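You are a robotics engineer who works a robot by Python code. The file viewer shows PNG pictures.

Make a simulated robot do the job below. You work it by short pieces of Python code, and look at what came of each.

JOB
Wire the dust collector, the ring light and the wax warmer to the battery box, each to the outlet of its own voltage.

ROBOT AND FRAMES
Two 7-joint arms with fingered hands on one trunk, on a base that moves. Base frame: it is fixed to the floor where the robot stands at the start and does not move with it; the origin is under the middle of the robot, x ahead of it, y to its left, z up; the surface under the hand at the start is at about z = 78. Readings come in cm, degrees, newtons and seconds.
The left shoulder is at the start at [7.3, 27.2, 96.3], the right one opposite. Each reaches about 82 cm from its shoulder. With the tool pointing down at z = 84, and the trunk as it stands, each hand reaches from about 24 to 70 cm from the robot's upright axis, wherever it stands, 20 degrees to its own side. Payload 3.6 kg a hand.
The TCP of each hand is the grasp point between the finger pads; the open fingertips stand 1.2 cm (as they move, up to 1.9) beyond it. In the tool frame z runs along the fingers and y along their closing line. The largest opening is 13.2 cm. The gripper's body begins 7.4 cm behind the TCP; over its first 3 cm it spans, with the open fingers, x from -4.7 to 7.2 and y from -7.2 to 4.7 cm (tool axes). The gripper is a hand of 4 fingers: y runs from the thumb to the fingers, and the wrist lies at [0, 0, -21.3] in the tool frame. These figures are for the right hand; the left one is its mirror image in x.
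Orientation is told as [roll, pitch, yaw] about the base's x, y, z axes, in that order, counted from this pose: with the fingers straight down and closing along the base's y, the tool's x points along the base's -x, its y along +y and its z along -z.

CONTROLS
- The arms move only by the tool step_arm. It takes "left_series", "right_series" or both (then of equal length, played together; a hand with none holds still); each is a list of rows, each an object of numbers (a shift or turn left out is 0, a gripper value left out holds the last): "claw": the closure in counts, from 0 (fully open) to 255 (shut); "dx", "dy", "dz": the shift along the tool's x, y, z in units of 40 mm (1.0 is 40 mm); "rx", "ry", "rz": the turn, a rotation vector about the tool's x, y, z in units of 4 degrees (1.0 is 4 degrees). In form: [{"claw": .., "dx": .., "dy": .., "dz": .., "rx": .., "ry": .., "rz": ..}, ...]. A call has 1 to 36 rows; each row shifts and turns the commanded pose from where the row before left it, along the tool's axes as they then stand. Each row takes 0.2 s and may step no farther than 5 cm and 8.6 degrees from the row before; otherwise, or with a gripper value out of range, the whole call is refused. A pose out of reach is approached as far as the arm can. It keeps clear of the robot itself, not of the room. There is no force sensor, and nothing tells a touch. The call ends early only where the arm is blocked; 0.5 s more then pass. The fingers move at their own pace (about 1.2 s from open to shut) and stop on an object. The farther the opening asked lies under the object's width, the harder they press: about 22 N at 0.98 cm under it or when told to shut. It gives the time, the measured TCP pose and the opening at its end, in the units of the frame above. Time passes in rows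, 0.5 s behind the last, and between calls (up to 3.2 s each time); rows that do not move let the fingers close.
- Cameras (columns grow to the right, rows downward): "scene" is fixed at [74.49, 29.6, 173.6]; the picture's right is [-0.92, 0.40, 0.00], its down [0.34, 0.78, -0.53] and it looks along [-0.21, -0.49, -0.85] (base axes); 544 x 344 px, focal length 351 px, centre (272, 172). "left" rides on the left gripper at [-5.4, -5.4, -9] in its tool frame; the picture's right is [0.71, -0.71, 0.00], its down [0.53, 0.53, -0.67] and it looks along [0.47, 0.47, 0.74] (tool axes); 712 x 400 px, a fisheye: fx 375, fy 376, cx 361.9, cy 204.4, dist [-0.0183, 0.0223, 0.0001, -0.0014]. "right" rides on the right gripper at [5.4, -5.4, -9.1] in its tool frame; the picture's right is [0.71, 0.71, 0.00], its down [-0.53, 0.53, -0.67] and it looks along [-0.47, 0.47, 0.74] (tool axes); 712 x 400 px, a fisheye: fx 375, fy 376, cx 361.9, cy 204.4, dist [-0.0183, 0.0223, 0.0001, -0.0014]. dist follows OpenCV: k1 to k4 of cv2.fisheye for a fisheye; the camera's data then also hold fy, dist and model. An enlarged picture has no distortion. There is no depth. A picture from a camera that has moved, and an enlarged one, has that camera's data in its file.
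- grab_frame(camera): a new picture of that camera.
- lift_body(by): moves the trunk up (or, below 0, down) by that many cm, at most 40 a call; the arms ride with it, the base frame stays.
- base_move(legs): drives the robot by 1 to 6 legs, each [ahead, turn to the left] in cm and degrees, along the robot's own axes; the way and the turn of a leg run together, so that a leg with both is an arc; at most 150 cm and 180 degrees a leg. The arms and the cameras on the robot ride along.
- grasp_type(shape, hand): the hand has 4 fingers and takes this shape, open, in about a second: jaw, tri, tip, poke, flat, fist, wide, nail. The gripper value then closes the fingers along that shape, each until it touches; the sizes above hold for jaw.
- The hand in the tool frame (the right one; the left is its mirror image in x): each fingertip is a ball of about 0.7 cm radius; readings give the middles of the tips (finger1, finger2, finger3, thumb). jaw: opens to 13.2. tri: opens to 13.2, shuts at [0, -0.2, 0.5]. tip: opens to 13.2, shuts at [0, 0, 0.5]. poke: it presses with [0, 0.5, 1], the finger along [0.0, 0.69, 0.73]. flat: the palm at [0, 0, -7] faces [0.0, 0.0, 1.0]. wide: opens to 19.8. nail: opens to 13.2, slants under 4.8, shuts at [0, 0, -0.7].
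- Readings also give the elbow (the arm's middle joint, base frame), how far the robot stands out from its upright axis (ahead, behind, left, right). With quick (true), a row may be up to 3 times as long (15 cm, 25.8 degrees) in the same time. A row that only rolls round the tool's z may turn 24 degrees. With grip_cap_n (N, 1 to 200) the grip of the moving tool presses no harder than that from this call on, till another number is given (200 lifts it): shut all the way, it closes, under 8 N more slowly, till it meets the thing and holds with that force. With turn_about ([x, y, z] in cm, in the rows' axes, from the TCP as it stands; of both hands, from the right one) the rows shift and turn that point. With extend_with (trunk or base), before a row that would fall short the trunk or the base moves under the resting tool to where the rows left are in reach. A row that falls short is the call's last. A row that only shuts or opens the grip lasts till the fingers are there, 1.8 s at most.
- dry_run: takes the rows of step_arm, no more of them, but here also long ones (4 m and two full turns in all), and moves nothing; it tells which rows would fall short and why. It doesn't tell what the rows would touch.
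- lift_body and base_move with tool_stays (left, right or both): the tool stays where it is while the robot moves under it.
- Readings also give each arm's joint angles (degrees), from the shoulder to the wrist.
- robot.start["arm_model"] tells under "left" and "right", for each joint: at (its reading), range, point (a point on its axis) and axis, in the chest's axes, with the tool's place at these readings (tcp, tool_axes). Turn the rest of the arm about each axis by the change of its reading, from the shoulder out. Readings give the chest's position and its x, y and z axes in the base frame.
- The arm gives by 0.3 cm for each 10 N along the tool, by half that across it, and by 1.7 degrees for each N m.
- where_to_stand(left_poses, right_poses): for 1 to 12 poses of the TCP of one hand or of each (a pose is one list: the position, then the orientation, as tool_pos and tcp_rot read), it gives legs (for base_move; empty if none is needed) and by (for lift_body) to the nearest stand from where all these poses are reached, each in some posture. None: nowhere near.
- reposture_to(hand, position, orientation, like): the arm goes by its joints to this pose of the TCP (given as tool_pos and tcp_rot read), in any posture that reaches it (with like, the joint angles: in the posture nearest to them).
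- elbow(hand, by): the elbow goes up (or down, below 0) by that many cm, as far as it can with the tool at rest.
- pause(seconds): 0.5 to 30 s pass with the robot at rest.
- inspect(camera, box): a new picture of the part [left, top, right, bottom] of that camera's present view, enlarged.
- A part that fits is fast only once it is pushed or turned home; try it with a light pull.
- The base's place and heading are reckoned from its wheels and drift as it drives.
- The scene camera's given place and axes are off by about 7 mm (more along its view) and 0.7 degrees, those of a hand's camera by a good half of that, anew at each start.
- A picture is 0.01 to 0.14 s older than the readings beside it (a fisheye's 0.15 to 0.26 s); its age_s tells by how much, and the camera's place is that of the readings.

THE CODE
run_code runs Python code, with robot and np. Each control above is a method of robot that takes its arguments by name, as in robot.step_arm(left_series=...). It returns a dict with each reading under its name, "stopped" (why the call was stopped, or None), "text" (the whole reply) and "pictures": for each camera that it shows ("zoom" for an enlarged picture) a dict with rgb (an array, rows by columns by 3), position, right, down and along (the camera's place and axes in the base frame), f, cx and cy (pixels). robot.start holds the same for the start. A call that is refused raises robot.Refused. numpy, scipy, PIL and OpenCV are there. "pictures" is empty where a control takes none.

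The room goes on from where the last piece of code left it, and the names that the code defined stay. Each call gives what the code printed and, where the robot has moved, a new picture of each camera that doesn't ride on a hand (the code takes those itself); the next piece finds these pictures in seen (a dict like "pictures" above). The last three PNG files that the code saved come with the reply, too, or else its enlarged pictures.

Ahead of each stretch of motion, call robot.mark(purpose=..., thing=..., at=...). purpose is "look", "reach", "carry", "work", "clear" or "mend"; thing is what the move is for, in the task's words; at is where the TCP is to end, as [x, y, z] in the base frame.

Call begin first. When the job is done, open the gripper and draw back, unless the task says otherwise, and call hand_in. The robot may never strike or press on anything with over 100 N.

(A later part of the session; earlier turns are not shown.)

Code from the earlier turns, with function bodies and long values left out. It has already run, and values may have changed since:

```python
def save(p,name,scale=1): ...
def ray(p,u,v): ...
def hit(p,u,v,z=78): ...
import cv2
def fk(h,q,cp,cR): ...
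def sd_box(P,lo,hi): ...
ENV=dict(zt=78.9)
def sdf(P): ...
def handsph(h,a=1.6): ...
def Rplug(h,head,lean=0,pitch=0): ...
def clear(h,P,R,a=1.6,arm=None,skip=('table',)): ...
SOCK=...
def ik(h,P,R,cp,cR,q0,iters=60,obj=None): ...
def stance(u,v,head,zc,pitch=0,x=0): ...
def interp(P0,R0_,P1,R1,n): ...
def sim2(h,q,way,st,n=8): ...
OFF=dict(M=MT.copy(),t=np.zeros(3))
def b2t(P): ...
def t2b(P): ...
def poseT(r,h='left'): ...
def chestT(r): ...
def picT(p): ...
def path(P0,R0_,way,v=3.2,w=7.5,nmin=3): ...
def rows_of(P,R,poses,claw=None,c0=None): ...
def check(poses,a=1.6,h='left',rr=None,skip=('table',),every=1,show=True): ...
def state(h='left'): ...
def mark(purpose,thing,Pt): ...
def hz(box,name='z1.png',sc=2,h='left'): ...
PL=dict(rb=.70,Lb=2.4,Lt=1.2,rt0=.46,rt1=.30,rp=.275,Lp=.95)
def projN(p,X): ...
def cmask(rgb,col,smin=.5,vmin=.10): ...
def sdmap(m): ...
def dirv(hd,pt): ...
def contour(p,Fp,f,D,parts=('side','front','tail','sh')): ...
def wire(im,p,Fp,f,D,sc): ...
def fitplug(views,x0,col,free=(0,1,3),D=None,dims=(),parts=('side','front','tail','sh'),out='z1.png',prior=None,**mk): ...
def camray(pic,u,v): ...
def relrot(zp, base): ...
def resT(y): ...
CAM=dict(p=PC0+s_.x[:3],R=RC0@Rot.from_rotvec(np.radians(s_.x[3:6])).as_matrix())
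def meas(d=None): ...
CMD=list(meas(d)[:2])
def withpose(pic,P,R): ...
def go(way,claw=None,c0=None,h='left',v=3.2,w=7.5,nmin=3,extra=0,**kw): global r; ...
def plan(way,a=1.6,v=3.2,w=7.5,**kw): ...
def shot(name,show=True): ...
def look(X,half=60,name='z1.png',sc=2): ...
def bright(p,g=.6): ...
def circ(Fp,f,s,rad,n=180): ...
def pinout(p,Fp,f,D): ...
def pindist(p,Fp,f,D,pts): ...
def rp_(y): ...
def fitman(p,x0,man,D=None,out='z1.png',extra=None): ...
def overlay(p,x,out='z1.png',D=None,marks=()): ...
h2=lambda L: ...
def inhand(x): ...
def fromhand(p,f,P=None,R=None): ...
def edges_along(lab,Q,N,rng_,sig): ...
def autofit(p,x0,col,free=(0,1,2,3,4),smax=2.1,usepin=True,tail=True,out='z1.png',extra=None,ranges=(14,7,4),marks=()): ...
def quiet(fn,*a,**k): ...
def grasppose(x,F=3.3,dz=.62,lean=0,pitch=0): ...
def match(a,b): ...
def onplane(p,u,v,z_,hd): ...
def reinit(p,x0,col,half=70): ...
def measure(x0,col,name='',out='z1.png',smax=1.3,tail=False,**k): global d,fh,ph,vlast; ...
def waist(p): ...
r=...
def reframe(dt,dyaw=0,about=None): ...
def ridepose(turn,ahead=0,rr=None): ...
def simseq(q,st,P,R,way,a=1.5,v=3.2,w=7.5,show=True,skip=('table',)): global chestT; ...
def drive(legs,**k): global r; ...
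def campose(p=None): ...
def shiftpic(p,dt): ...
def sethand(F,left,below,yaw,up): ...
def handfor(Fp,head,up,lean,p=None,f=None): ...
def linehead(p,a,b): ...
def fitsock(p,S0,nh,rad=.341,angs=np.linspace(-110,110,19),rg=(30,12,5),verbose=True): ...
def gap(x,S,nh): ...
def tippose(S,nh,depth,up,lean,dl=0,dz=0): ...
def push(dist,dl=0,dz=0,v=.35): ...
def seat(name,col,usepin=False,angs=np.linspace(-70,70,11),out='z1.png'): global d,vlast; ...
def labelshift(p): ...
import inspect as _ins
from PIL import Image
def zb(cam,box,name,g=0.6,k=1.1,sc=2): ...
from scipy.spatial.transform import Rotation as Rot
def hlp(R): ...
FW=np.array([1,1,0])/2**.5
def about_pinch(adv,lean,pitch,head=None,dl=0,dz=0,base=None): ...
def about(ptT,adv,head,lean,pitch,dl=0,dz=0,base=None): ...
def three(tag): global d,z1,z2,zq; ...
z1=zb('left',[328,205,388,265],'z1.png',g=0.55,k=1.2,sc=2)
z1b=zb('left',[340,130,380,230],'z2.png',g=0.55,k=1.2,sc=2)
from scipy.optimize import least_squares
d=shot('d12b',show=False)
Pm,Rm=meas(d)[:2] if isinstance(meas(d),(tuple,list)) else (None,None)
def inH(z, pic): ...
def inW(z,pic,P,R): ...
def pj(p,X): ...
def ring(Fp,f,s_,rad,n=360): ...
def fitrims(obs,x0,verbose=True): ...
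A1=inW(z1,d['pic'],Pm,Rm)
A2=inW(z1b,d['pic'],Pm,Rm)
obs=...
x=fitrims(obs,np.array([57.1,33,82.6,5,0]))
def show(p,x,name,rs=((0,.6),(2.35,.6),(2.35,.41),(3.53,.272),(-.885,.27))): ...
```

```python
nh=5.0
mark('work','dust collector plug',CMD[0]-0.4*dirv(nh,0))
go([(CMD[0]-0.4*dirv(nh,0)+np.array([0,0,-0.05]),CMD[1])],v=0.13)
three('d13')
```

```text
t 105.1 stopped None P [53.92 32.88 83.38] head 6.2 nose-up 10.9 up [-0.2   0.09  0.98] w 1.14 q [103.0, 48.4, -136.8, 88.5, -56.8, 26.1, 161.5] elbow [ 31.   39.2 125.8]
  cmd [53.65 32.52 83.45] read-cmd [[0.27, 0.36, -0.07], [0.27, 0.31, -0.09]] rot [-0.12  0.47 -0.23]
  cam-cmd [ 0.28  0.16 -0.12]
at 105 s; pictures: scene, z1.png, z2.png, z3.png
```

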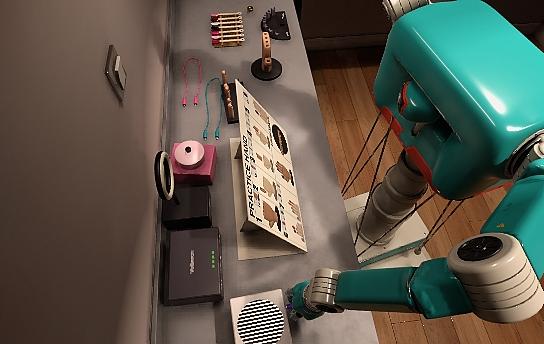

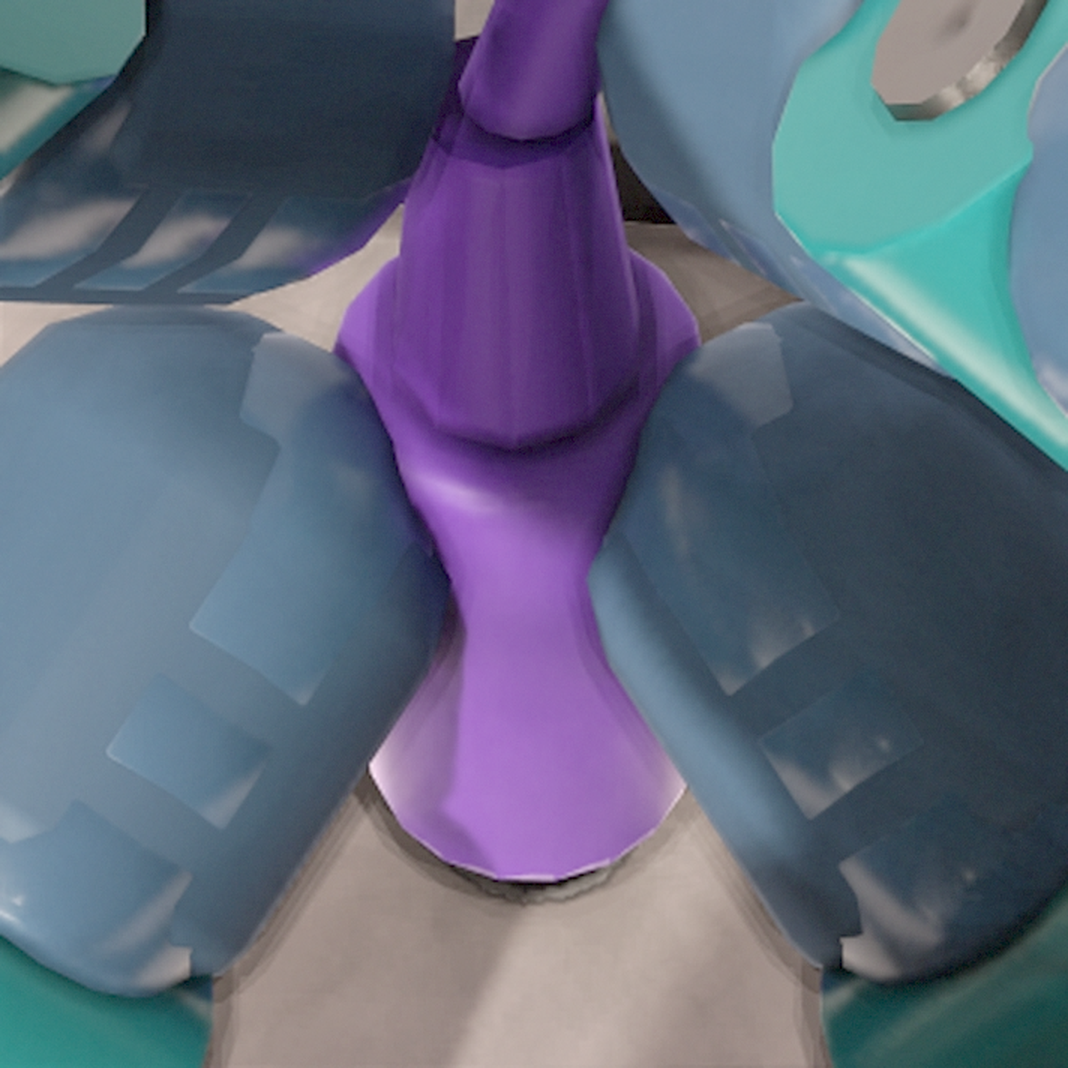

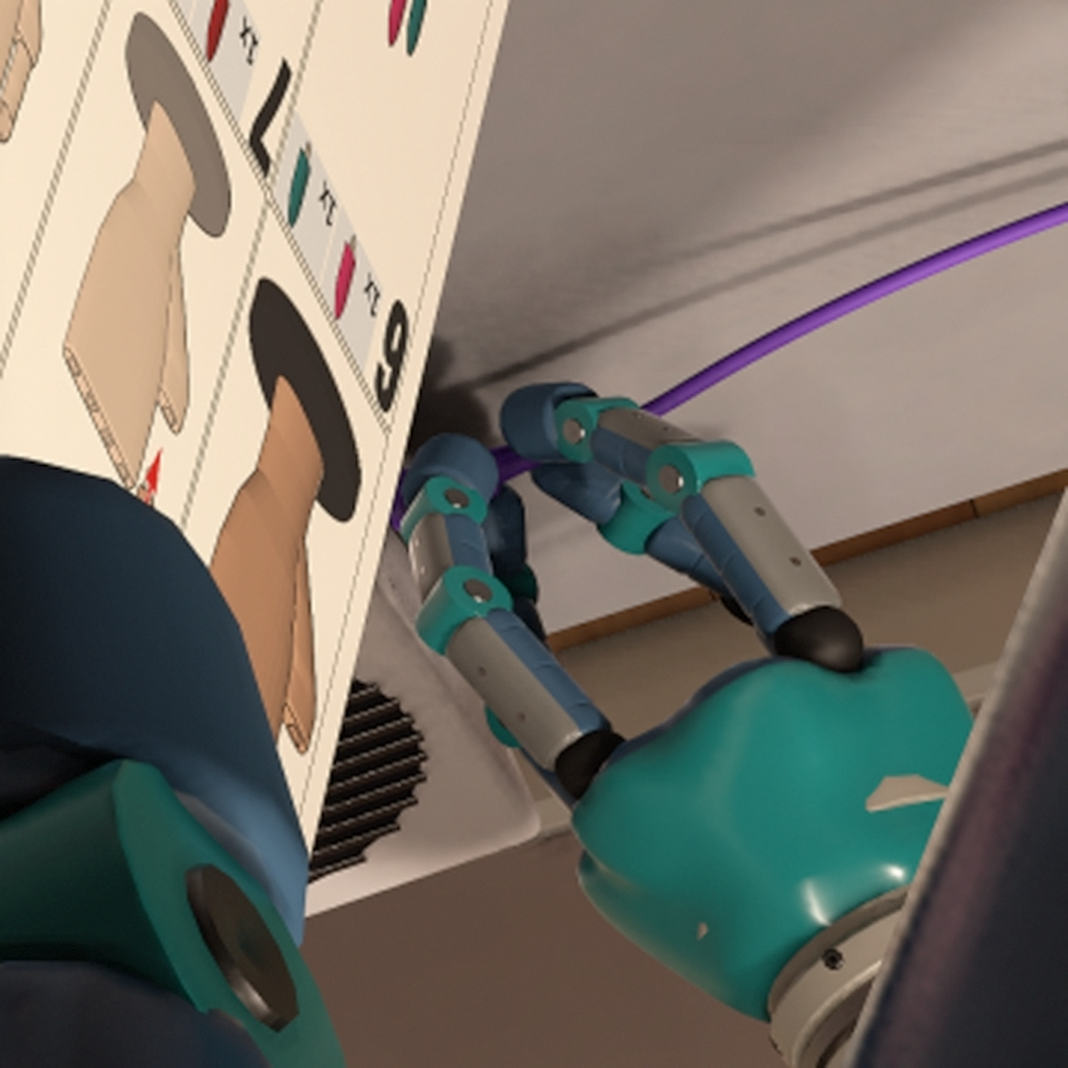

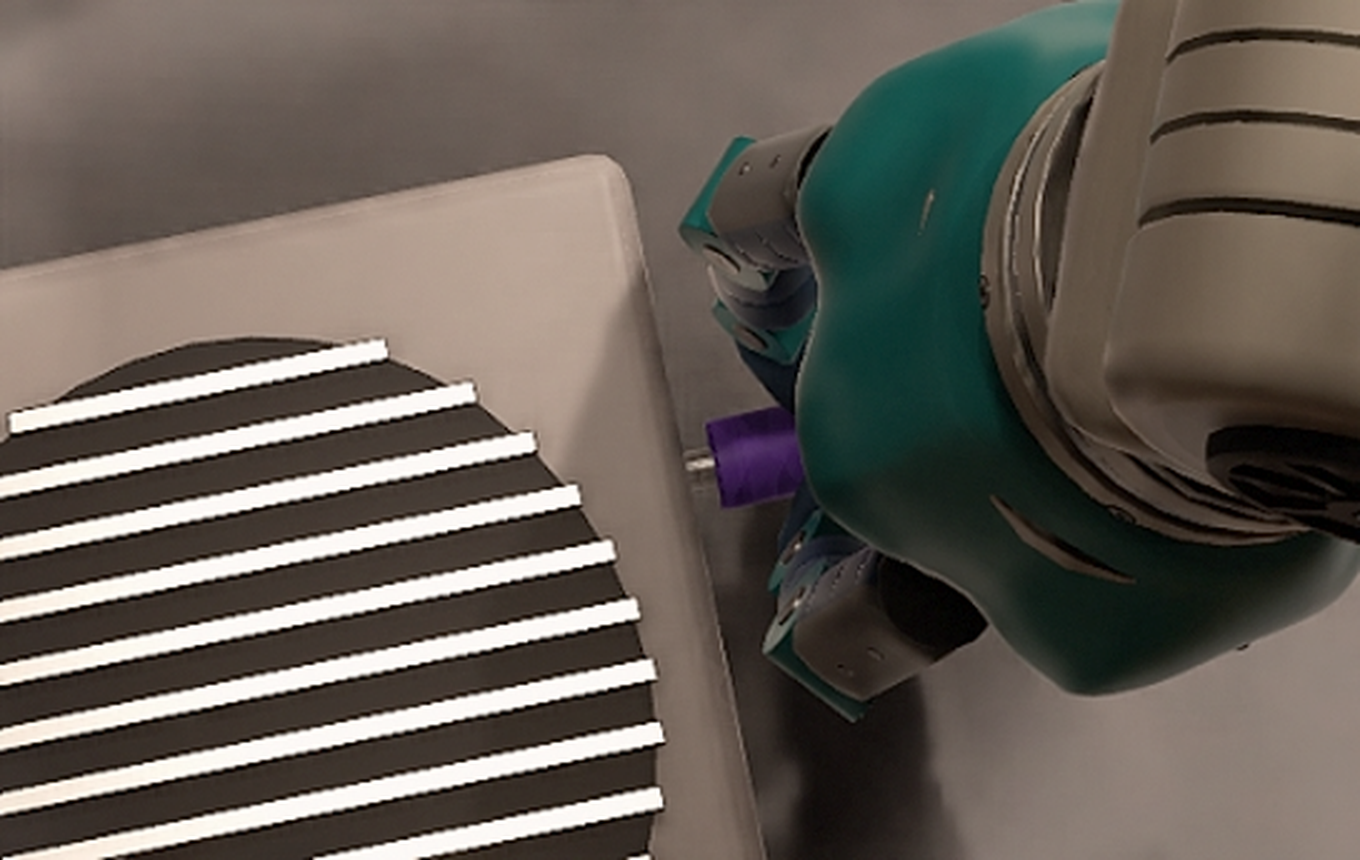

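```python
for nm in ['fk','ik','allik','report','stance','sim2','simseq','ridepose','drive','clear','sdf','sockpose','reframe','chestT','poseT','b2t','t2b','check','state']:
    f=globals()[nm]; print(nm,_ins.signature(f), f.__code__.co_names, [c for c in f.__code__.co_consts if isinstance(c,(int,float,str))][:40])
print(ENV)
print(SOCK)
print(OFF)
print(chestT(r))
print(robot.start['arm_model']['left'])
```

```text
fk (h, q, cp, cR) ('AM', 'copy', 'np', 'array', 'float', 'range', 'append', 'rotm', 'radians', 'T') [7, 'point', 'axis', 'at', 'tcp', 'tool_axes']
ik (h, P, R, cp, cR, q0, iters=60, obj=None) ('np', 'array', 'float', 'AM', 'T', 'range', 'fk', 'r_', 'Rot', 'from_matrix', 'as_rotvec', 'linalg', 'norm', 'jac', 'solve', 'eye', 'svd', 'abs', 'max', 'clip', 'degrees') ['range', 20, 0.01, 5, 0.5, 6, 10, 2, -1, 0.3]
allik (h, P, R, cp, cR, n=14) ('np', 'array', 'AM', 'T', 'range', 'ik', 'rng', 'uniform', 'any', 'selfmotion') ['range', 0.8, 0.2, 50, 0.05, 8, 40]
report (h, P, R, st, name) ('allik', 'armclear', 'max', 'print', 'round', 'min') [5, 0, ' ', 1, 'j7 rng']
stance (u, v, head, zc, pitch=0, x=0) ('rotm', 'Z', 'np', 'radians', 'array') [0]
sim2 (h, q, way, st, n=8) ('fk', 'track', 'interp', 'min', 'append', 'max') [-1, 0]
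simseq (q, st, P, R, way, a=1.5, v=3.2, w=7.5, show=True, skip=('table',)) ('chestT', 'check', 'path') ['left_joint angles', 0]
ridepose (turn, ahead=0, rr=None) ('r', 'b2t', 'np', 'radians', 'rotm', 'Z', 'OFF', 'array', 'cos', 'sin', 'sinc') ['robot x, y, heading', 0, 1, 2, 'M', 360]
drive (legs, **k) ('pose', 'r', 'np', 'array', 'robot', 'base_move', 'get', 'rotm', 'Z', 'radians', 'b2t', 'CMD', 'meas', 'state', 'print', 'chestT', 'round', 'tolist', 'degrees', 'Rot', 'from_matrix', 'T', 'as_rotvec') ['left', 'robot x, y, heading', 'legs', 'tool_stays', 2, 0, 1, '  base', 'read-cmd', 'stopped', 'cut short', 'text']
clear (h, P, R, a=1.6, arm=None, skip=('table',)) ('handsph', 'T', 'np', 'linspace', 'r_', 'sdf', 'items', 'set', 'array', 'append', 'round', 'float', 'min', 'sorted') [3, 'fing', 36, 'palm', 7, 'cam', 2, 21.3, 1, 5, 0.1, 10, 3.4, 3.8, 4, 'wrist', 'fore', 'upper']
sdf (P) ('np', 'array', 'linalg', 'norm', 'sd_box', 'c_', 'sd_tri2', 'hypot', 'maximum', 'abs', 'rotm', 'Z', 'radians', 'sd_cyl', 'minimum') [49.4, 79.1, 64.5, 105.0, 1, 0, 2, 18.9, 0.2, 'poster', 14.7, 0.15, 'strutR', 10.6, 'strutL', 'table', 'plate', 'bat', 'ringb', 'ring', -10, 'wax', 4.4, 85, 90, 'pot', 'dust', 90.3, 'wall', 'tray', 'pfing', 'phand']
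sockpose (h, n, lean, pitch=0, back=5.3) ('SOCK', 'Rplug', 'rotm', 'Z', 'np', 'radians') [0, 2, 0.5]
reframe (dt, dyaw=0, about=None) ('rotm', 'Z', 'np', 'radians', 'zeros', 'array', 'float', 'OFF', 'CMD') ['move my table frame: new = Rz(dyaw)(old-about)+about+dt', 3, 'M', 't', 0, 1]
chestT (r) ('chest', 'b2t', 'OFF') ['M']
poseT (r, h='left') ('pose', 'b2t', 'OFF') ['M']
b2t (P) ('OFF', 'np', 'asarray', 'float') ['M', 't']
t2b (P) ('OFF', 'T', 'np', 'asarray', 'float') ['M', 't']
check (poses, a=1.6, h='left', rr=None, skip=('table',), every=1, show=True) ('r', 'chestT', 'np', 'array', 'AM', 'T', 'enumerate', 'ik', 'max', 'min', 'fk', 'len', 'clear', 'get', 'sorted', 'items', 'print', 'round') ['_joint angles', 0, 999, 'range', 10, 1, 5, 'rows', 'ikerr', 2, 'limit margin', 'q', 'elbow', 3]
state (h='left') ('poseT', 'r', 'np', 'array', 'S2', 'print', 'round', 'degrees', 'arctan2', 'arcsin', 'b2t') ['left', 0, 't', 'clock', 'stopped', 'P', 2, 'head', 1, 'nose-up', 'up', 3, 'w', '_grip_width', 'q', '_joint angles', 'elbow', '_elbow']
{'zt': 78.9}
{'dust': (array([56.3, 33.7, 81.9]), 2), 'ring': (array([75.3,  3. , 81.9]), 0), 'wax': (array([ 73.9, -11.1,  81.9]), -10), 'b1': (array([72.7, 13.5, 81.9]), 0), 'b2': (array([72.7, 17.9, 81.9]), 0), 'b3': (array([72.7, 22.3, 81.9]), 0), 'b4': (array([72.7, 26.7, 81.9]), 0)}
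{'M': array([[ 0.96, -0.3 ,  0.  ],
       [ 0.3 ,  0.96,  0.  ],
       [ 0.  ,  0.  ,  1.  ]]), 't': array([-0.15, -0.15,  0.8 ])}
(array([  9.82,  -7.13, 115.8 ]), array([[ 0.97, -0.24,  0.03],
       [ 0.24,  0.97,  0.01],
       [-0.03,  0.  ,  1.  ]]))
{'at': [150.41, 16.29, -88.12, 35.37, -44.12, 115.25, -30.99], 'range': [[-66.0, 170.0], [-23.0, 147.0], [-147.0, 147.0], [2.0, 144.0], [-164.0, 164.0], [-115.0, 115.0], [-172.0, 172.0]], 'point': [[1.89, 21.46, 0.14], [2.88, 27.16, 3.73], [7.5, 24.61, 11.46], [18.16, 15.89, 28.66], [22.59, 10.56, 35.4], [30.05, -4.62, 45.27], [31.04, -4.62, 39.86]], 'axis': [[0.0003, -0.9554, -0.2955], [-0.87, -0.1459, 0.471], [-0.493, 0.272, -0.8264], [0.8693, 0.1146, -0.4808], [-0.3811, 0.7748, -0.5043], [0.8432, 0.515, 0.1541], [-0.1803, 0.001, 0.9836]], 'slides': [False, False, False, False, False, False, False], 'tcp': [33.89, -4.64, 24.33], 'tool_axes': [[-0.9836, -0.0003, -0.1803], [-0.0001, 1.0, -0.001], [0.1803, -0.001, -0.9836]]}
at 105 s; pictures: none, as the robot has not moved
```

```python
cp,cR=chestT(r); qL=np.array(r['left_joint angles']); qR=np.array(r['right_joint angles'])
o=fk('left',qL,cp,cR); print(len(o),[np.shape(a) for a in o]); print(o)
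o=ik('left',*CMD,cp,cR,qL); print(o)
print(ridepose(20,5))
print(stance(9.8,-7.1,13.7,115.8))
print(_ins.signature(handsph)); hs=handsph('left',1.6) if len(_ins.signature(handsph).parameters)>=2 else None
print([np.shape(a) for a in hs]); print(hs)
print(clear('left',*CMD,1.6,fk('left',qL,cp,cR)[2]))
print(Rplug('right',0,0,0))
```

```text
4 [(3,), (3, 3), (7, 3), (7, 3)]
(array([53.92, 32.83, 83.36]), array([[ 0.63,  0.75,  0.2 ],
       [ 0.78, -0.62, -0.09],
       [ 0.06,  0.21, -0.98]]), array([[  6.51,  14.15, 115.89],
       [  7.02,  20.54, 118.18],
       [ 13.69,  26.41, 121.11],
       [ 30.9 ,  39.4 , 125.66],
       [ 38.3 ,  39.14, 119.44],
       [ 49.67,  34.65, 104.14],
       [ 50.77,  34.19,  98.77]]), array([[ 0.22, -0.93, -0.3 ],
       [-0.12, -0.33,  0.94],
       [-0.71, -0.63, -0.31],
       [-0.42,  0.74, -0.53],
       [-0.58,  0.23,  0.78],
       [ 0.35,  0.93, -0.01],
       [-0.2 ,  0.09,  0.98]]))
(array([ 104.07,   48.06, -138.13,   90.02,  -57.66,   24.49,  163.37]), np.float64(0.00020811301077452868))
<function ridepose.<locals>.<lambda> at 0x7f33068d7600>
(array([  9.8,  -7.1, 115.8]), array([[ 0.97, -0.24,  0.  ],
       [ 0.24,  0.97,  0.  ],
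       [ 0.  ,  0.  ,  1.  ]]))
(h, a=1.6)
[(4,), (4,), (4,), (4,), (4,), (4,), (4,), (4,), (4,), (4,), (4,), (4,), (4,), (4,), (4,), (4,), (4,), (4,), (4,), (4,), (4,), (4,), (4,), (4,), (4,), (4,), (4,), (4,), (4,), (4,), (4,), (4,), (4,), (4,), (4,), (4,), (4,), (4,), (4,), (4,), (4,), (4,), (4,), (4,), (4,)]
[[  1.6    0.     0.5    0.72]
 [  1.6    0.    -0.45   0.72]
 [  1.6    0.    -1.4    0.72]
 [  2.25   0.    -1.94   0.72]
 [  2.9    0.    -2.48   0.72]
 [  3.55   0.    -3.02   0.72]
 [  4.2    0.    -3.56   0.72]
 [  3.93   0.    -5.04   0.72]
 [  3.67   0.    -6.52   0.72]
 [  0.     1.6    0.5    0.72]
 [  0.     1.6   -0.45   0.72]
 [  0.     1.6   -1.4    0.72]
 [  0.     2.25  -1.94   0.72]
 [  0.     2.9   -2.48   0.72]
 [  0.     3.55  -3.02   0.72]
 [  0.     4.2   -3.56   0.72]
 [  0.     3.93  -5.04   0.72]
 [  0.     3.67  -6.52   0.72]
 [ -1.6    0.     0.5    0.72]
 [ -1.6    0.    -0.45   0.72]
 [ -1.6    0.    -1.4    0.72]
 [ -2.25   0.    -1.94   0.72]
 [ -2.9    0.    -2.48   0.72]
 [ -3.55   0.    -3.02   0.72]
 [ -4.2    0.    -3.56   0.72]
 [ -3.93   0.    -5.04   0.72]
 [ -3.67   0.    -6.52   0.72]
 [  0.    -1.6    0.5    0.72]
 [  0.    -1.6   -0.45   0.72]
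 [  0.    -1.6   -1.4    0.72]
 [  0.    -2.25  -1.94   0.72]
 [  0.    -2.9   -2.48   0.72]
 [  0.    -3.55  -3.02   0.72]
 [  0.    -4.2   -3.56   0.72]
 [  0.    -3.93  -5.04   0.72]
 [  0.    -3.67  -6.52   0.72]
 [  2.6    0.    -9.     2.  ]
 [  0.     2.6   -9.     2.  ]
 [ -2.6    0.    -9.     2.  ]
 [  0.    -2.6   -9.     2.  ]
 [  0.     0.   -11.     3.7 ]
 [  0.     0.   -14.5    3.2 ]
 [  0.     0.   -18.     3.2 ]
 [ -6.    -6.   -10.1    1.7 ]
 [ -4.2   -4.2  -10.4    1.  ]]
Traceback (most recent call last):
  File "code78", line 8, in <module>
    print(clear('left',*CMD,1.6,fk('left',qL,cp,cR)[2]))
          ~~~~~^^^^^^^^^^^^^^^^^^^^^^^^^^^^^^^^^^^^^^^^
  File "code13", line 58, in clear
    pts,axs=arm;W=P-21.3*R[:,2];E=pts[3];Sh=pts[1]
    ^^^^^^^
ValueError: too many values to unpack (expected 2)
at 105 s; pictures: none, as the robot has not moved
```

```python
def armsph(h,q,cp,cR,a=1.6):
    P,R,pts,axs=fk(h,q,cp,cR)
    hs=handsph(h,a); S=np.c_[P+hs[:,:3]@R.T,hs[:,3]]
    W=P-21.3*R[:,2]; E=pts[3]; Sh=pts[1]
    t=np.linspace(0,1,9)[:,None]
    return np.r_[S,np.c_[W+(E-W)*t,np.full(9,4.0)],np.c_[E+(Sh-E)*t,np.full(9,5.0)]]
def between(qL,qR,cp,cR,aL=1.6,aR=1.0):
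    A=armsph('left',qL,cp,cR,aL);B=armsph('right',qR,cp,cR,aR)
    return (np.linalg.norm(A[:,None,:3]-B[None,:,:3],axis=2)-A[:,None,3]-B[None,:,3]).min()
def arc(cp,cR,ahead,turn):
    h0=np.arctan2(cR[1,0],cR[0,0]); t=np.radians(turn)
    ch=ahead*np.sinc(t/2/np.pi)
    Rz=Rot.from_rotvec([0,0,t]).as_matrix()
    return cp+ch*np.array([np.cos(h0+t/2),np.sin(h0+t/2),0]),Rz@cR
def margin(h,q):
    rg=np.array(robot.start['arm_model'][h]['range']); return np.minimum(q-rg[:,0],rg[:,1]-q).min()
def Rdir(h,az,tilt,spin):
    # tool z tilted by 'tilt' from straight down toward azimuth az; spin = heading of FL
    R=Rplug(h,spin,0,0)
    ax=np.array([np.sin(np.radians(az)),-np.cos(np.radians(az)),0])
    return Rot.from_rotvec(np.radians(tilt)*ax).as_matrix()@R
print(Rdir('right',45,30,45)[:,2])
print(poseT(r,'right'), poseT(r,'right')[1]@np.array([-1,1,0])/2**.5)
PLp=np.array([53.0,32.7,82.9]); RLp=Rplug('left',5,3,-3)
for ahead in (0,6,10):
  for turn in (15,22,30):
    q=qL.copy()
    for k in np.linspace(0,1,8)[1:]:
        c_=arc(cp,cR,ahead*k,turn*k); q,e=ik('left',PLp,RLp,*c_,q)
    best=None
    for (u_,v_) in [(67,34.5),(68.5,33.5)]:
      for az in (20,45,70):
        for tilt in (10,20,30):
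            Rr=Rdir('right',az,tilt,45); Pr=np.array([u_,v_,85.5])-1.3*Rr[:,2]
            q2,e2=ik('right',Pr,Rr,*c_,np.array([100,60,-100,40,-60,70,100.]))
            if e2>0.05: continue
            o=fk('right',q2,*c_)
            cl=[c for c in clear('right',Pr,Rr,0.8,(o[2],o[3]),skip=('table','dust'))][0]
            bt=between(q,q2,*c_)
            sc=min(cl[0],bt,q2[3]/8,margin('right',q2)/3)
            if best is None or sc>best[0]: best=(round(sc,1),u_,v_,az,tilt,cl,round(bt,1),q2.round())
    print(ahead,turn,c_[0].round(1),'L',q.round(),round(e,2),'R',best)
```

```text
[ 0.35  0.35 -0.87]
(array([ 59.51, -45.32, 131.53]), array([[-0.97, -0.24, -0.01],
       [-0.24,  0.97,  0.  ],
       [ 0.01,  0.  , -1.  ]])) [ 0.52  0.86 -0.  ]
0 15 [  9.8  -7.1 115.8] L [  96.   24. -123.   56.  -49.   52.  146.] 0.0 R None
0 22 [  9.8  -7.1 115.8] L [  92.   10. -119.   36.  -48.   61.  137.] 0.0 R None
0 30 [  9.8  -7.1 115.8] L [  90.   -2. -110.   19.  -53.   68.  130.] 2.43 R (-0.4, 67, 34.5, 70, 30, (-0.4, 'poster', 'fore'), np.float64(6.0), array([  88.,   18., -107.,   36.,  -66.,   38.,  166.]))
6 15 [ 15.4  -5.  115.8] L [ 103.   30. -129.   79.  -54.   40.  158.] 0.0 R None
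6 22 [ 15.2  -4.6 115.8] L [ 101.   21. -123.   67.  -52.   47.  152.] 0.0 R None
6 30 [ 15.   -4.3 115.8] L [  98.    8. -119.   49.  -50.   55.  143.] 0.01 R (np.float64(1.4), 68.5, 33.5, 70, 10, (1.7, 'poster', 'fore'), np.float64(6.2), array([  88.,    5., -105.,   11.,  -59.,   68.,  154.]))
10 15 [ 19.1  -3.5 115.8] L [ 107.   32. -133.   91.  -57.   33.  165.] 0.0 R None
10 22 [ 18.8  -3.  115.8] L [ 105.   24. -127.   81.  -55.   40.  160.] 0.0 R (0.0, 67, 34.5, 70, 30, (0.0, 'poster', 'fore'), np.float64(4.6), array([ 110.,    6., -141.,   61.,  -33.,   17.,  172.]))
10 30 [ 18.5  -2.4 115.8] L [ 103.   13. -121.   67.  -53.   47.  152.] 0.0 R (np.float64(0.0), 67, 34.5, 70, 20, (2.9, 'poster', 'fore'), np.float64(4.6), array([ 110.,   15., -142.,   65.,  -32.,   27.,  172.]))
at 105 s; pictures: none, as the robot has not moved
```

```python
zN=zb('scene',[190,250,300,344],'z1.png',g=0.7,k=1.1,sc=2.5)
zB2=zb('scene',[150,215,260,310],'z2.png',g=0.5,k=1.2,sc=2.5)
```

```text
at 105 s; pictures: z1.png, z2.png
```

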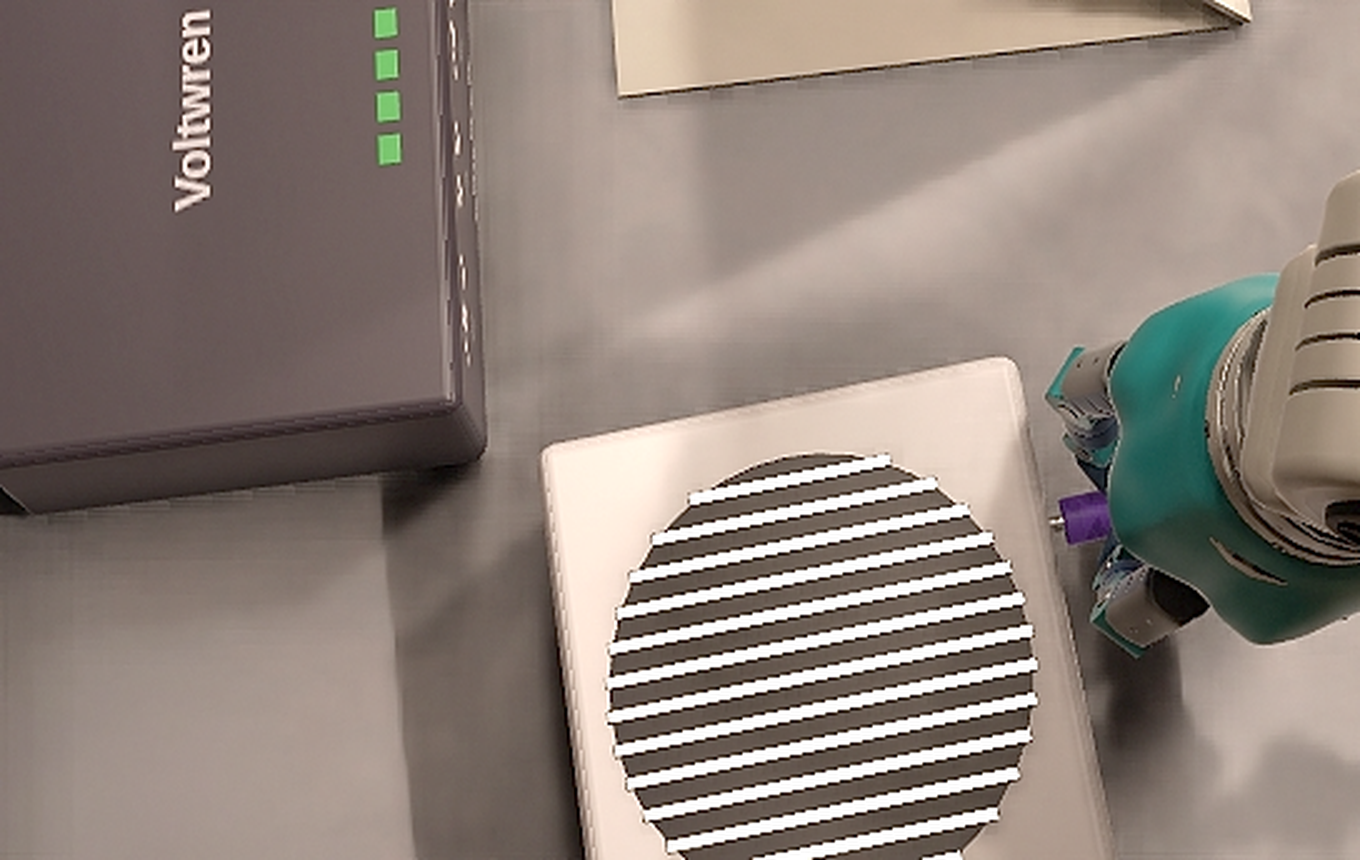

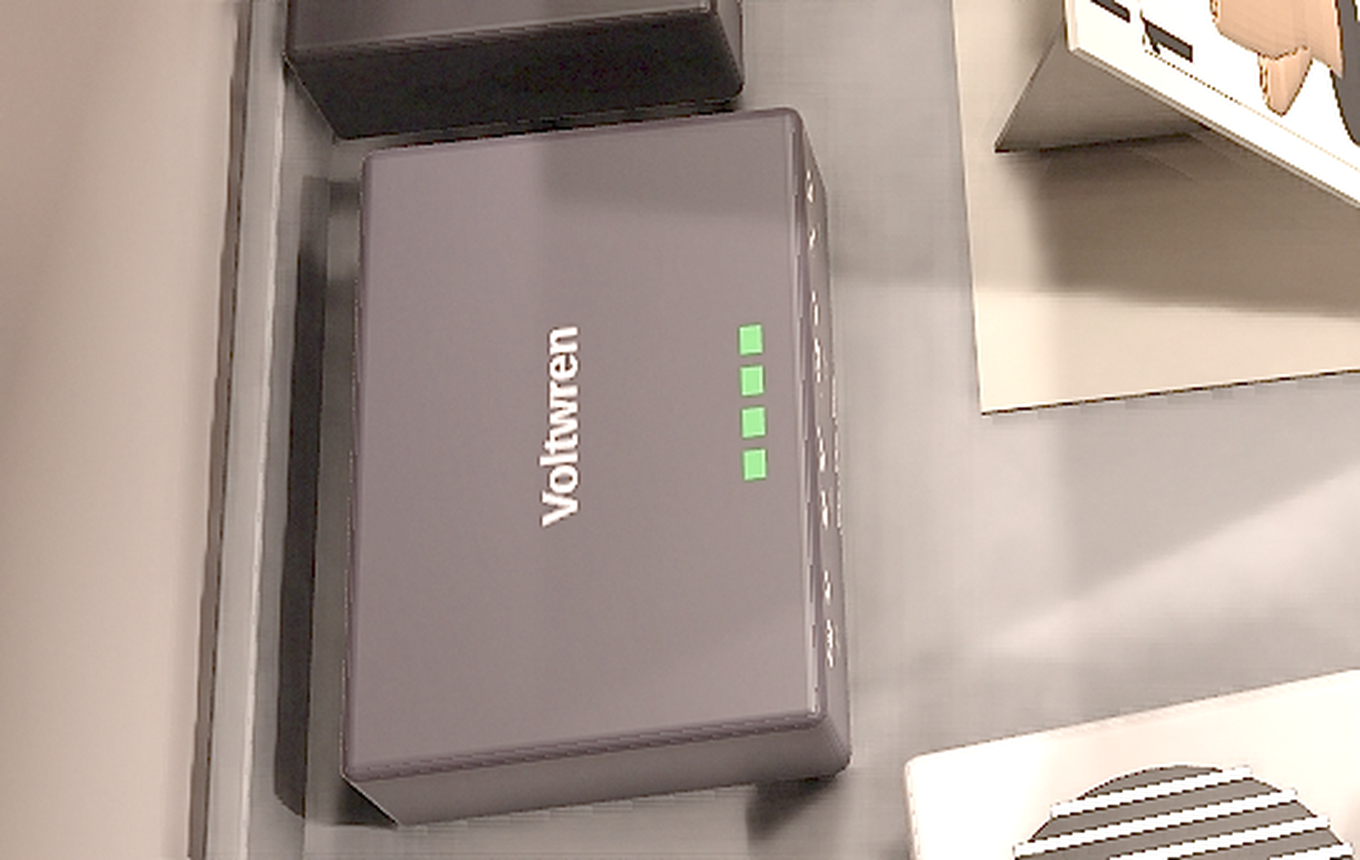

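```python
zt=picT(zN)
for nm,(a_,b_),zz_ in [('dust RR',(540,447),85.2),('dust FR',(1015,355),85.2),('dust F far',(1115,860),85.2),('dust R far',(585,860),85.2),('bat FL top',(460,405),85.2),('bat FL bot',(488,458),79.1),('plate RL',(618,97),79.1),('poster FL',(1251,22),79.1),('plug',(1063,522),82.3)]:
    print(nm,hit(zt,a_/2.5,b_/2.5,zz_))
zt=picT(zB2)
for nm,(a_,b_),zz_ in [('bat FL',(825,718),85.2),('bat FR',(800,108),85.2),('bat RL',(340,782),85.2),('bat RR',(362,152),85.2),('bat RL bot',(398,825),79.1),('splash foot',(305,800),78.9),('splash foot',(333,160),78.9),('ring RL',(338,138),79.1),('ring FL',(745,95),79.1),('strut',(996,150),79.1)]:
    print(nm,hit(zt,a_/2.5,b_/2.5,zz_))
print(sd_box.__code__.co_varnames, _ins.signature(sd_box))
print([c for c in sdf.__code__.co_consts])
```

```text
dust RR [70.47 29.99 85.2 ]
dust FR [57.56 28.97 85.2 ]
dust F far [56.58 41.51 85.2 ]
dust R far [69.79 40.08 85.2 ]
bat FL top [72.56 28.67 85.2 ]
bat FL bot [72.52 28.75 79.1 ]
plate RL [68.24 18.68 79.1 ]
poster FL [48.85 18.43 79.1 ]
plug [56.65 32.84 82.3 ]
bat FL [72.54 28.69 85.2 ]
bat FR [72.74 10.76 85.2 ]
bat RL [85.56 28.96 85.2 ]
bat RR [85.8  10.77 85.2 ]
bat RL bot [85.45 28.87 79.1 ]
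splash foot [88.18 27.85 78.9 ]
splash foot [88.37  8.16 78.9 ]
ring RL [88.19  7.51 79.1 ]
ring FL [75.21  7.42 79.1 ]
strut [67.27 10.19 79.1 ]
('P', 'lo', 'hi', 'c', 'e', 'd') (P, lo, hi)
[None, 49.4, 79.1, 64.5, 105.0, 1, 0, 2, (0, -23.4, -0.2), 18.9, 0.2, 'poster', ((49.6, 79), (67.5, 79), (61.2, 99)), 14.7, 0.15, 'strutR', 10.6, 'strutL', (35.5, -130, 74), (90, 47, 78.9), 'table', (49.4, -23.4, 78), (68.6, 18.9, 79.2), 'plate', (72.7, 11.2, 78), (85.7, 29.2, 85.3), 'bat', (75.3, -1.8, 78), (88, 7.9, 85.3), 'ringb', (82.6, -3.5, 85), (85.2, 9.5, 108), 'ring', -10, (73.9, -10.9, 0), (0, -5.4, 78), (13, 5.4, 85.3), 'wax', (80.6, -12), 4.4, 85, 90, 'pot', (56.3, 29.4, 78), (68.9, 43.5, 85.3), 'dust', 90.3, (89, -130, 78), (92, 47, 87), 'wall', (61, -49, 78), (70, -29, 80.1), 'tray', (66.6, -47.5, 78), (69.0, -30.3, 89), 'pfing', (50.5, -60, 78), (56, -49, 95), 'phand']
at 105 s; pictures: none, as the robot has not moved
```

```python
def st_(u_,v_,hd_,zc=115.8):
    Rz=Rot.from_rotvec([0,0,np.radians(hd_-13.7)]).as_matrix()
    return np.array([u_,v_,zc]),Rz@cR
out=[]
for u_ in (10,13):
 for v_ in (-2,4,10,16):
  for hd_ in (20,30,40,50):
    q=qL.copy()
    for k in np.linspace(0,1,6)[1:]:
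        c_=st_(9.8+(u_-9.8)*k,-7.1+(v_+7.1)*k,13.7+(hd_-13.7)*k); q,e=ik('left',PLp,RLp,*c_,q)
    if e>0.05: continue
    best=None
    for (uu,vv) in [(67,34.5)]:
      for az in (45,70):
        for tilt in (8,16,24):
            Rr=Rdir('right',az,tilt,75); Pr=np.array([uu,vv,85.5])-1.3*Rr[:,2]
            q2,e2=ik('right',Pr,Rr,*c_,np.array([100,30,-110,40,-60,70,120.]))
            if e2>0.05: continue
            o=fk('right',q2,*c_)
            cl=[c for c in clear('right',Pr,Rr,0.8,(o[2],o[3]),skip=('table','dust'))][0]
            bt=between(q,q2,*c_)
            sc=min(cl[0],bt,q2[3]/8,margin('right',q2)/3)
            if best is None or sc>best[0]: best=(round(float(sc),1),az,tilt,cl,round(float(bt),1),q2.round())
    if best: print(u_,v_,hd_,'L',q.round(),'R',best)
```

```text
10 -2 40 L [  93.   -0. -117.   30.  -48.   63.  139.] R (2.6, 45, 24, (3.8, 'poster', 'fore'), 2.6, array([  95.,   15., -117.,   42.,  -70.,   45.,  147.]))
10 4 30 L [ 102.   14. -124.   63.  -50.   48.  161.] R (2.6, 45, 24, (4.1, 'poster', 'fore'), 2.6, array([  96.,   10., -115.,   44.,  -71.,   44.,  143.]))
10 4 40 L [  97.   -3. -118.   38.  -49.   59.  149.] R (4.5, 45, 8, (4.5, 'poster', 'fore'), 5.3, array([  93.,   18., -111.,   38.,  -61.,   62.,  132.]))
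10 10 20 L [ 110.   16. -135.   80.  -43.   34.  172.] R (2.6, 45, 24, (4.2, 'poster', 'cam'), 2.6, array([  97.,    7., -112.,   44.,  -71.,   43.,  137.]))
10 10 30 L [ 104.    7. -123.   63.  -49.   47.  167.] R (4.6, 45, 8, (5.0, 'poster', 'fore'), 5.1, array([  94.,   13., -110.,   37.,  -61.,   62.,  127.]))
10 10 40 L [ 100.   -7. -118.   41.  -49.   58.  156.] R (5.4, 45, 8, (5.4, 'poster', 'fore'), 5.6, array([  97.,   33., -116.,   64.,  -65.,   53.,  142.]))
10 16 20 L [ 115.    6. -137.   77.  -32.   33.  172.] R (4.2, 45, 8, (5.7, 'bat', 'fing'), 4.7, array([  94.,    7., -108.,   34.,  -62.,   63.,  121.]))
10 16 30 L [ 107.   -0. -123.   61.  -47.   47.  172.] R (5.6, 45, 8, (5.6, 'poster', 'fore'), 5.6, array([  97.,   27., -114.,   62.,  -66.,   54.,  136.]))
10 16 40 L [ 102.  -14. -118.   38.  -48.   58.  161.] R (5.6, 45, 8, (5.7, 'bat', 'fing'), 5.6, array([ 100.,   43., -120.,   80.,  -70.,   47.,  148.]))
13 -2 40 L [  98.    9. -120.   51.  -50.   54.  147.] R (3.6, 45, 16, (3.6, 'poster', 'fore'), 3.8, array([  94.,   10., -113.,   33.,  -64.,   56.,  139.]))
13 4 30 L [ 105.   17. -126.   74.  -52.   42.  166.] R (3.8, 45, 16, (4.0, 'poster', 'fore'), 3.8, array([  96.,    6., -111.,   36.,  -66.,   54.,  136.]))
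13 4 40 L [ 102.    4. -120.   56.  -50.   51.  156.] R (4.4, 45, 8, (4.4, 'poster', 'fore'), 5.6, array([  96.,   21., -113.,   49.,  -63.,   58.,  141.]))
13 4 50 L [  96.  -14. -116.   26.  -49.   65.  141.] R (5.6, 45, 8, (5.6, 'poster', 'fore'), 5.6, array([  99.,   38., -119.,   71.,  -67.,   50.,  153.]))
13 10 20 L [ 115.   15. -140.   88.  -38.   27.  172.] R (3.8, 45, 16, (4.5, 'poster', 'fore'), 3.8, array([  97.,    3., -110.,   38.,  -66.,   54.,  132.]))
13 10 30 L [ 109.   10. -126.   74.  -50.   40.  172.] R (4.8, 45, 8, (4.8, 'poster', 'fore'), 5.6, array([  97.,   16., -112.,   50.,  -63.,   58.,  136.]))
13 10 40 L [ 105.   -1. -120.   58.  -50.   50.  163.] R (5.6, 45, 8, (5.6, 'poster', 'fore'), 5.6, array([ 100.,   33., -117.,   71.,  -67.,   51.,  149.]))
13 10 50 L [ 100.  -17. -115.   33.  -49.   62.  150.] R (5.4, 70, 8, (5.4, 'bat', 'fing'), 6.2, array([ 100.,   50., -122.,   87.,  -71.,   44.,  156.]))
13 16 20 L [ 119.    5. -140.   86.  -28.   26.  172.] R (5.3, 45, 8, (5.3, 'poster', 'fore'), 5.3, array([  98.,   11., -110.,   49.,  -64.,   58.,  131.]))
13 16 30 L [ 114.   -0. -130.   72.  -38.   37.  172.] R (5.6, 45, 8, (5.7, 'bat', 'fing'), 5.6, array([ 100.,   28., -115.,   70.,  -68.,   51.,  144.]))
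13 16 40 L [ 107.   -8. -119.   56.  -49.   50.  168.] R (5.6, 45, 8, (5.7, 'bat', 'fing'), 5.6, array([ 102.,   43., -121.,   86.,  -73.,   45.,  155.]))
13 16 50 L [ 103.  -23. -115.   33.  -49.   61.  156.] R (3.8, 70, 8, (5.4, 'bat', 'fing'), 6.2, array([ 103.,   59., -126.,   99.,  -77.,   40.,  160.]))
at 105 s; pictures: none, as the robot has not moved
```

```python
zR=zb('scene',[330,90,480,290],'z1.png',g=0.7,k=1.1,sc=2.5)
pr=robot.grab_frame(camera='right')['pictures']['right']
zR2=zb('right',[520,0,680,160],'z2.png',g=0.7,k=1.1,sc=1.6)
```

```text
at 105 s; pictures: z1.png, z2.png
```

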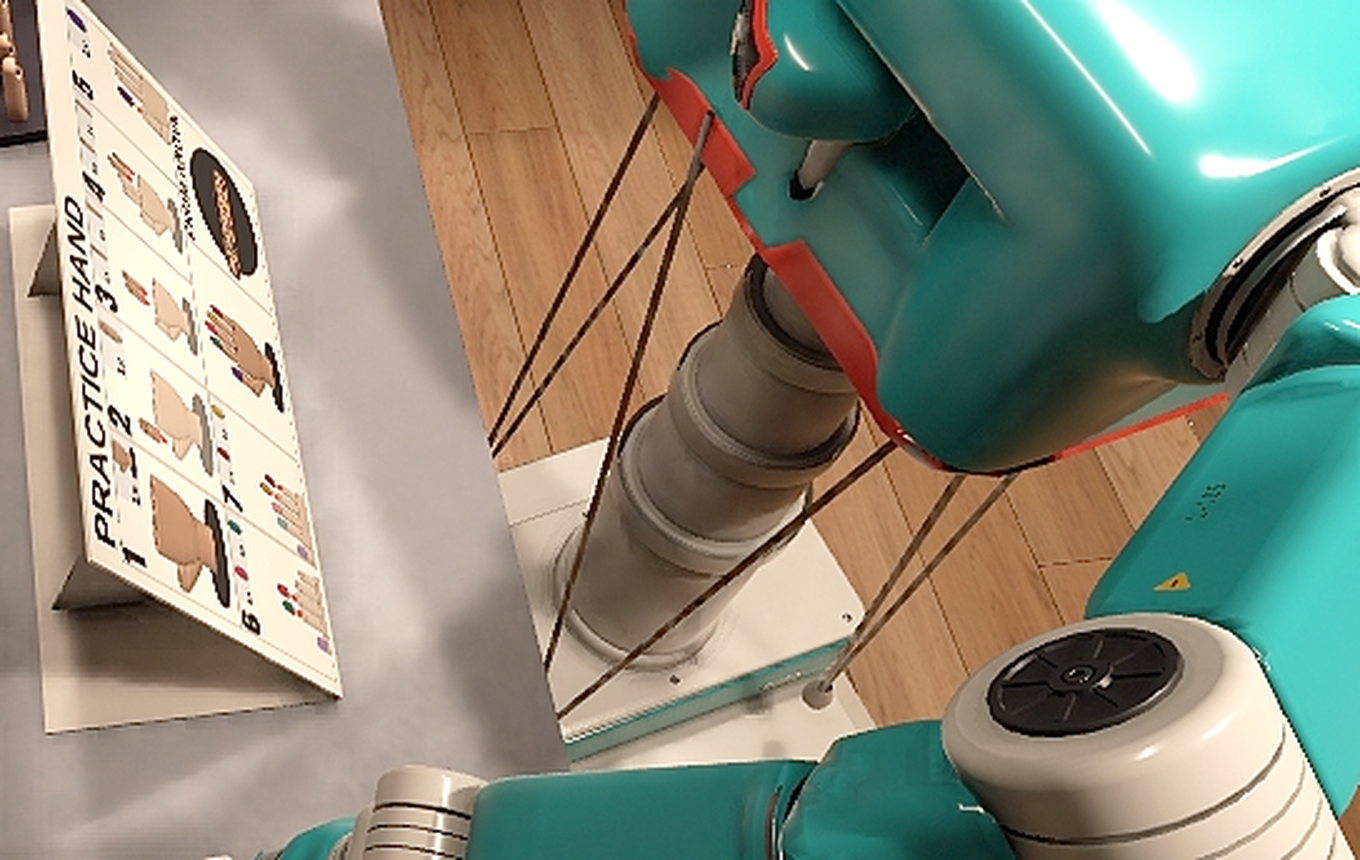

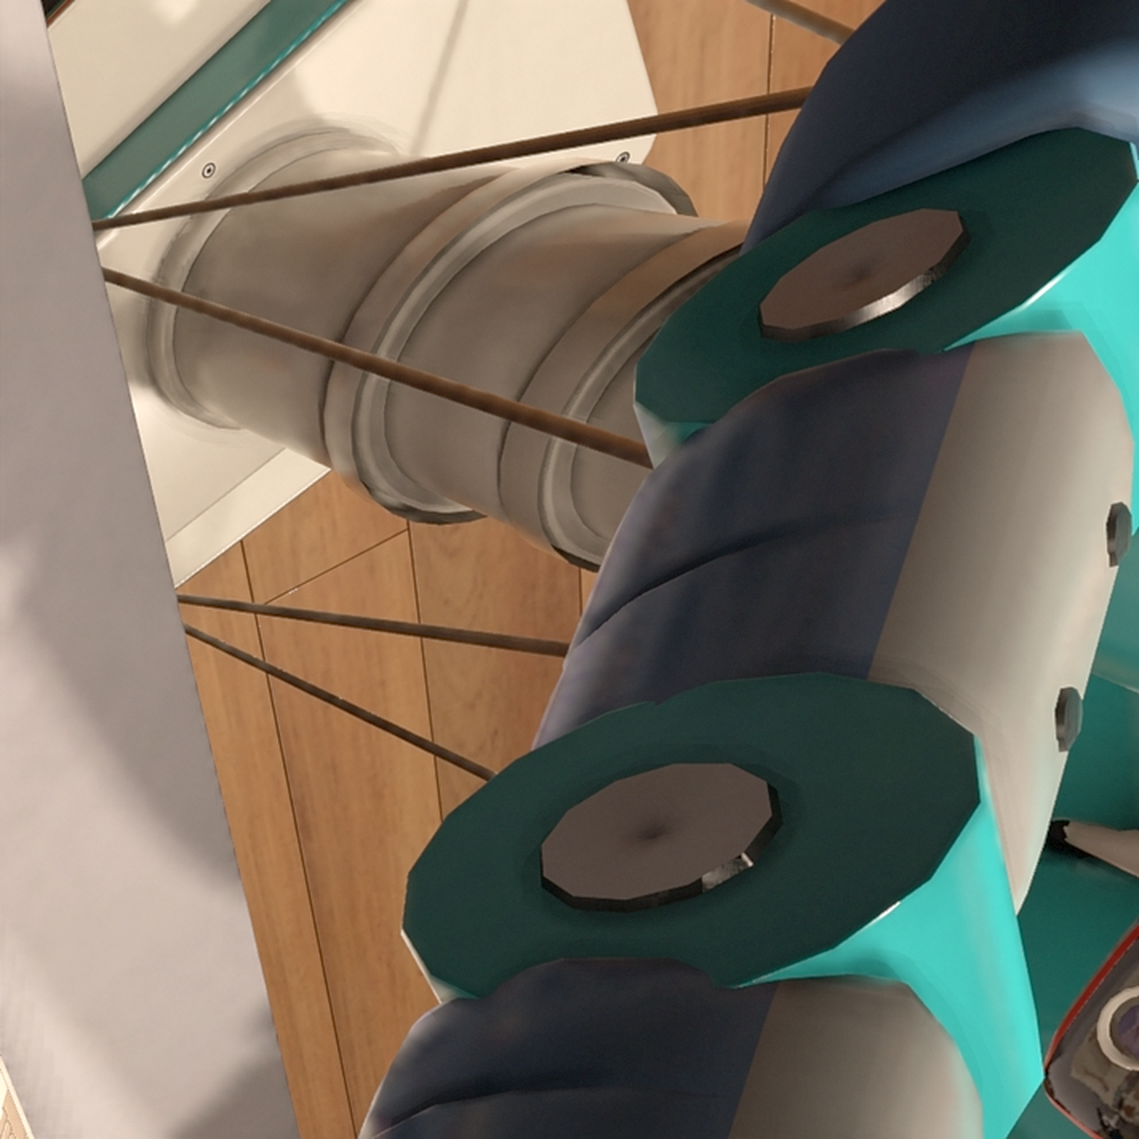

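```python
S_=picT(zR); R_=picT(zR2)
def plane(p,a,b,sc):
    n_=np.cross(ray(p,a[0]/sc,a[1]/sc),ray(p,b[0]/sc,b[1]/sc)); n_/=np.linalg.norm(n_); return n_,n_@p['position']
def line3(p1,p2,zs):
    for z_ in zs:
        A=np.array([p1[0][:2],p2[0][:2]]); b=np.array([p1[1]-p1[0][2]*z_,p2[1]-p2[0][2]*z_])
        xy=np.linalg.solve(A,b); rel=cR[:2,:2].T@(xy-np.array([9.5,-7.3]))
        print('   z',z_,rel.round(1),'r',np.linalg.norm(rel).round(1))
for sa,ra in [(((710,115),(545,668)),((180,598),(570,650))),(((890,447),(560,718)),((186,628),(495,778))),(((657,97),(490,443)),((93,226),(810,98))),(((700,165),(495,453)),((105,273),(650,458)))]:
    print(sa); line3(plane(S_,*sa,2.5),plane(R_,*ra,1.6),(10,30,75,90))
for z_ in (10,15,20,25): print(z_,cR[:2,:2].T@(hit(S_,818/2.5,693/2.5,z_)[:2]-[9.5,-7.3]),cR[:2,:2].T@(hit(S_,635/2.5,590/2.5,z_)[:2]-[9.5,-7.3]))
```

```text
((710, 115), (545, 668))
   z 10 [19.  13.9] r 23.5
   z 30 [16.9  9.1] r 19.2
   z 75 [12.3 -1.9] r 12.4
   z 90 [10.7 -5.5] r 12.0
((890, 447), (560, 718))
   z 10 [18.8  9.4] r 21.1
   z 30 [16.2 11. ] r 19.6
   z 75 [10.4 14.5] r 17.9
   z 90 [ 8.5 15.7] r 17.8
((657, 97), (490, 443))
   z 10 [ 13.7 -15.4] r 20.6
   z 30 [ 10.6 -16.7] r 19.8
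   z 75 [  3.5 -19.7] r 20.0
   z 90 [  1.2 -20.7] r 20.8
((700, 165), (495, 453))
   z 10 [ 12.1 -18.4] r 22.0
   z 30 [ 10.8 -16.1] r 19.3
   z 75 [  7.8 -10.8] r 13.3
   z 90 [ 6.8 -9.1] r 11.3
10 [-21.04  13.33] [-7.79 -4.76]
15 [-18.42  14.23] [-5.58 -3.3 ]
20 [-15.81  15.14] [-3.36 -1.84]
25 [-13.19  16.04] [-1.15 -0.39]
at 105 s; pictures: none, as the robot has not moved
```

```python
n_=dirv(nh,0)
P0=CMD[0]+np.array([0.2,0.15,0])
wUp=(np.array([51.3,32.5,87.2]),Rplug('left',5,3,-6))
mark('clear','dust collector plug',wUp[0])
go([(P0,CMD[1])],claw=208,c0=232,nmin=2)
go([(P0-0.5*n_+np.array([0,0,1.3]),CMD[1]),wUp],claw=195,c0=208,v=1.2,w=3)
d=shot('d14',show=False)
z1=zb('left',[318,130,398,230],'z1.png',g=0.55,k=1.2,sc=1.5)
save(d['v'],'l.png',2)
zq=zb('scene',[250,280,320,330],'z3.png',g=0.8,k=1.0,sc=2.5)
```

```text
t 106.5 stopped None P [54.03 32.88 83.25] head 6.2 nose-up 10.9 up [-0.2   0.09  0.98] w 2.47 q [102.8, 48.5, -136.6, 88.2, -56.7, 26.4, 161.1] elbow [ 30.7  39.5 125.8]
  cmd [53.85 32.67 83.45] read-cmd [[0.17, 0.21, -0.2], [0.08, 0.29, -0.09]] rot [-0.06  0.53 -0.26]
t 108.1 stopped None P [51.31 32.73 87.05] head 5.1 nose-up 6.2 up [-0.11  0.04  0.99] w 3.07 q [110.3, 50.2, -139.0, 93.8, -55.9, 33.4, 162.6] elbow [ 29.8  38.8 129.2]
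  cmd [51.3 32.5 87.2] read-cmd [[0.01, 0.23, -0.15], [0.16, 0.3, 0.05]] rot [ 0.08 -0.24 -0.17]
  cam-cmd [ 0.14  0.36 -0.04]
at 108 s; pictures: scene, z1.png, l.png, z3.png
```

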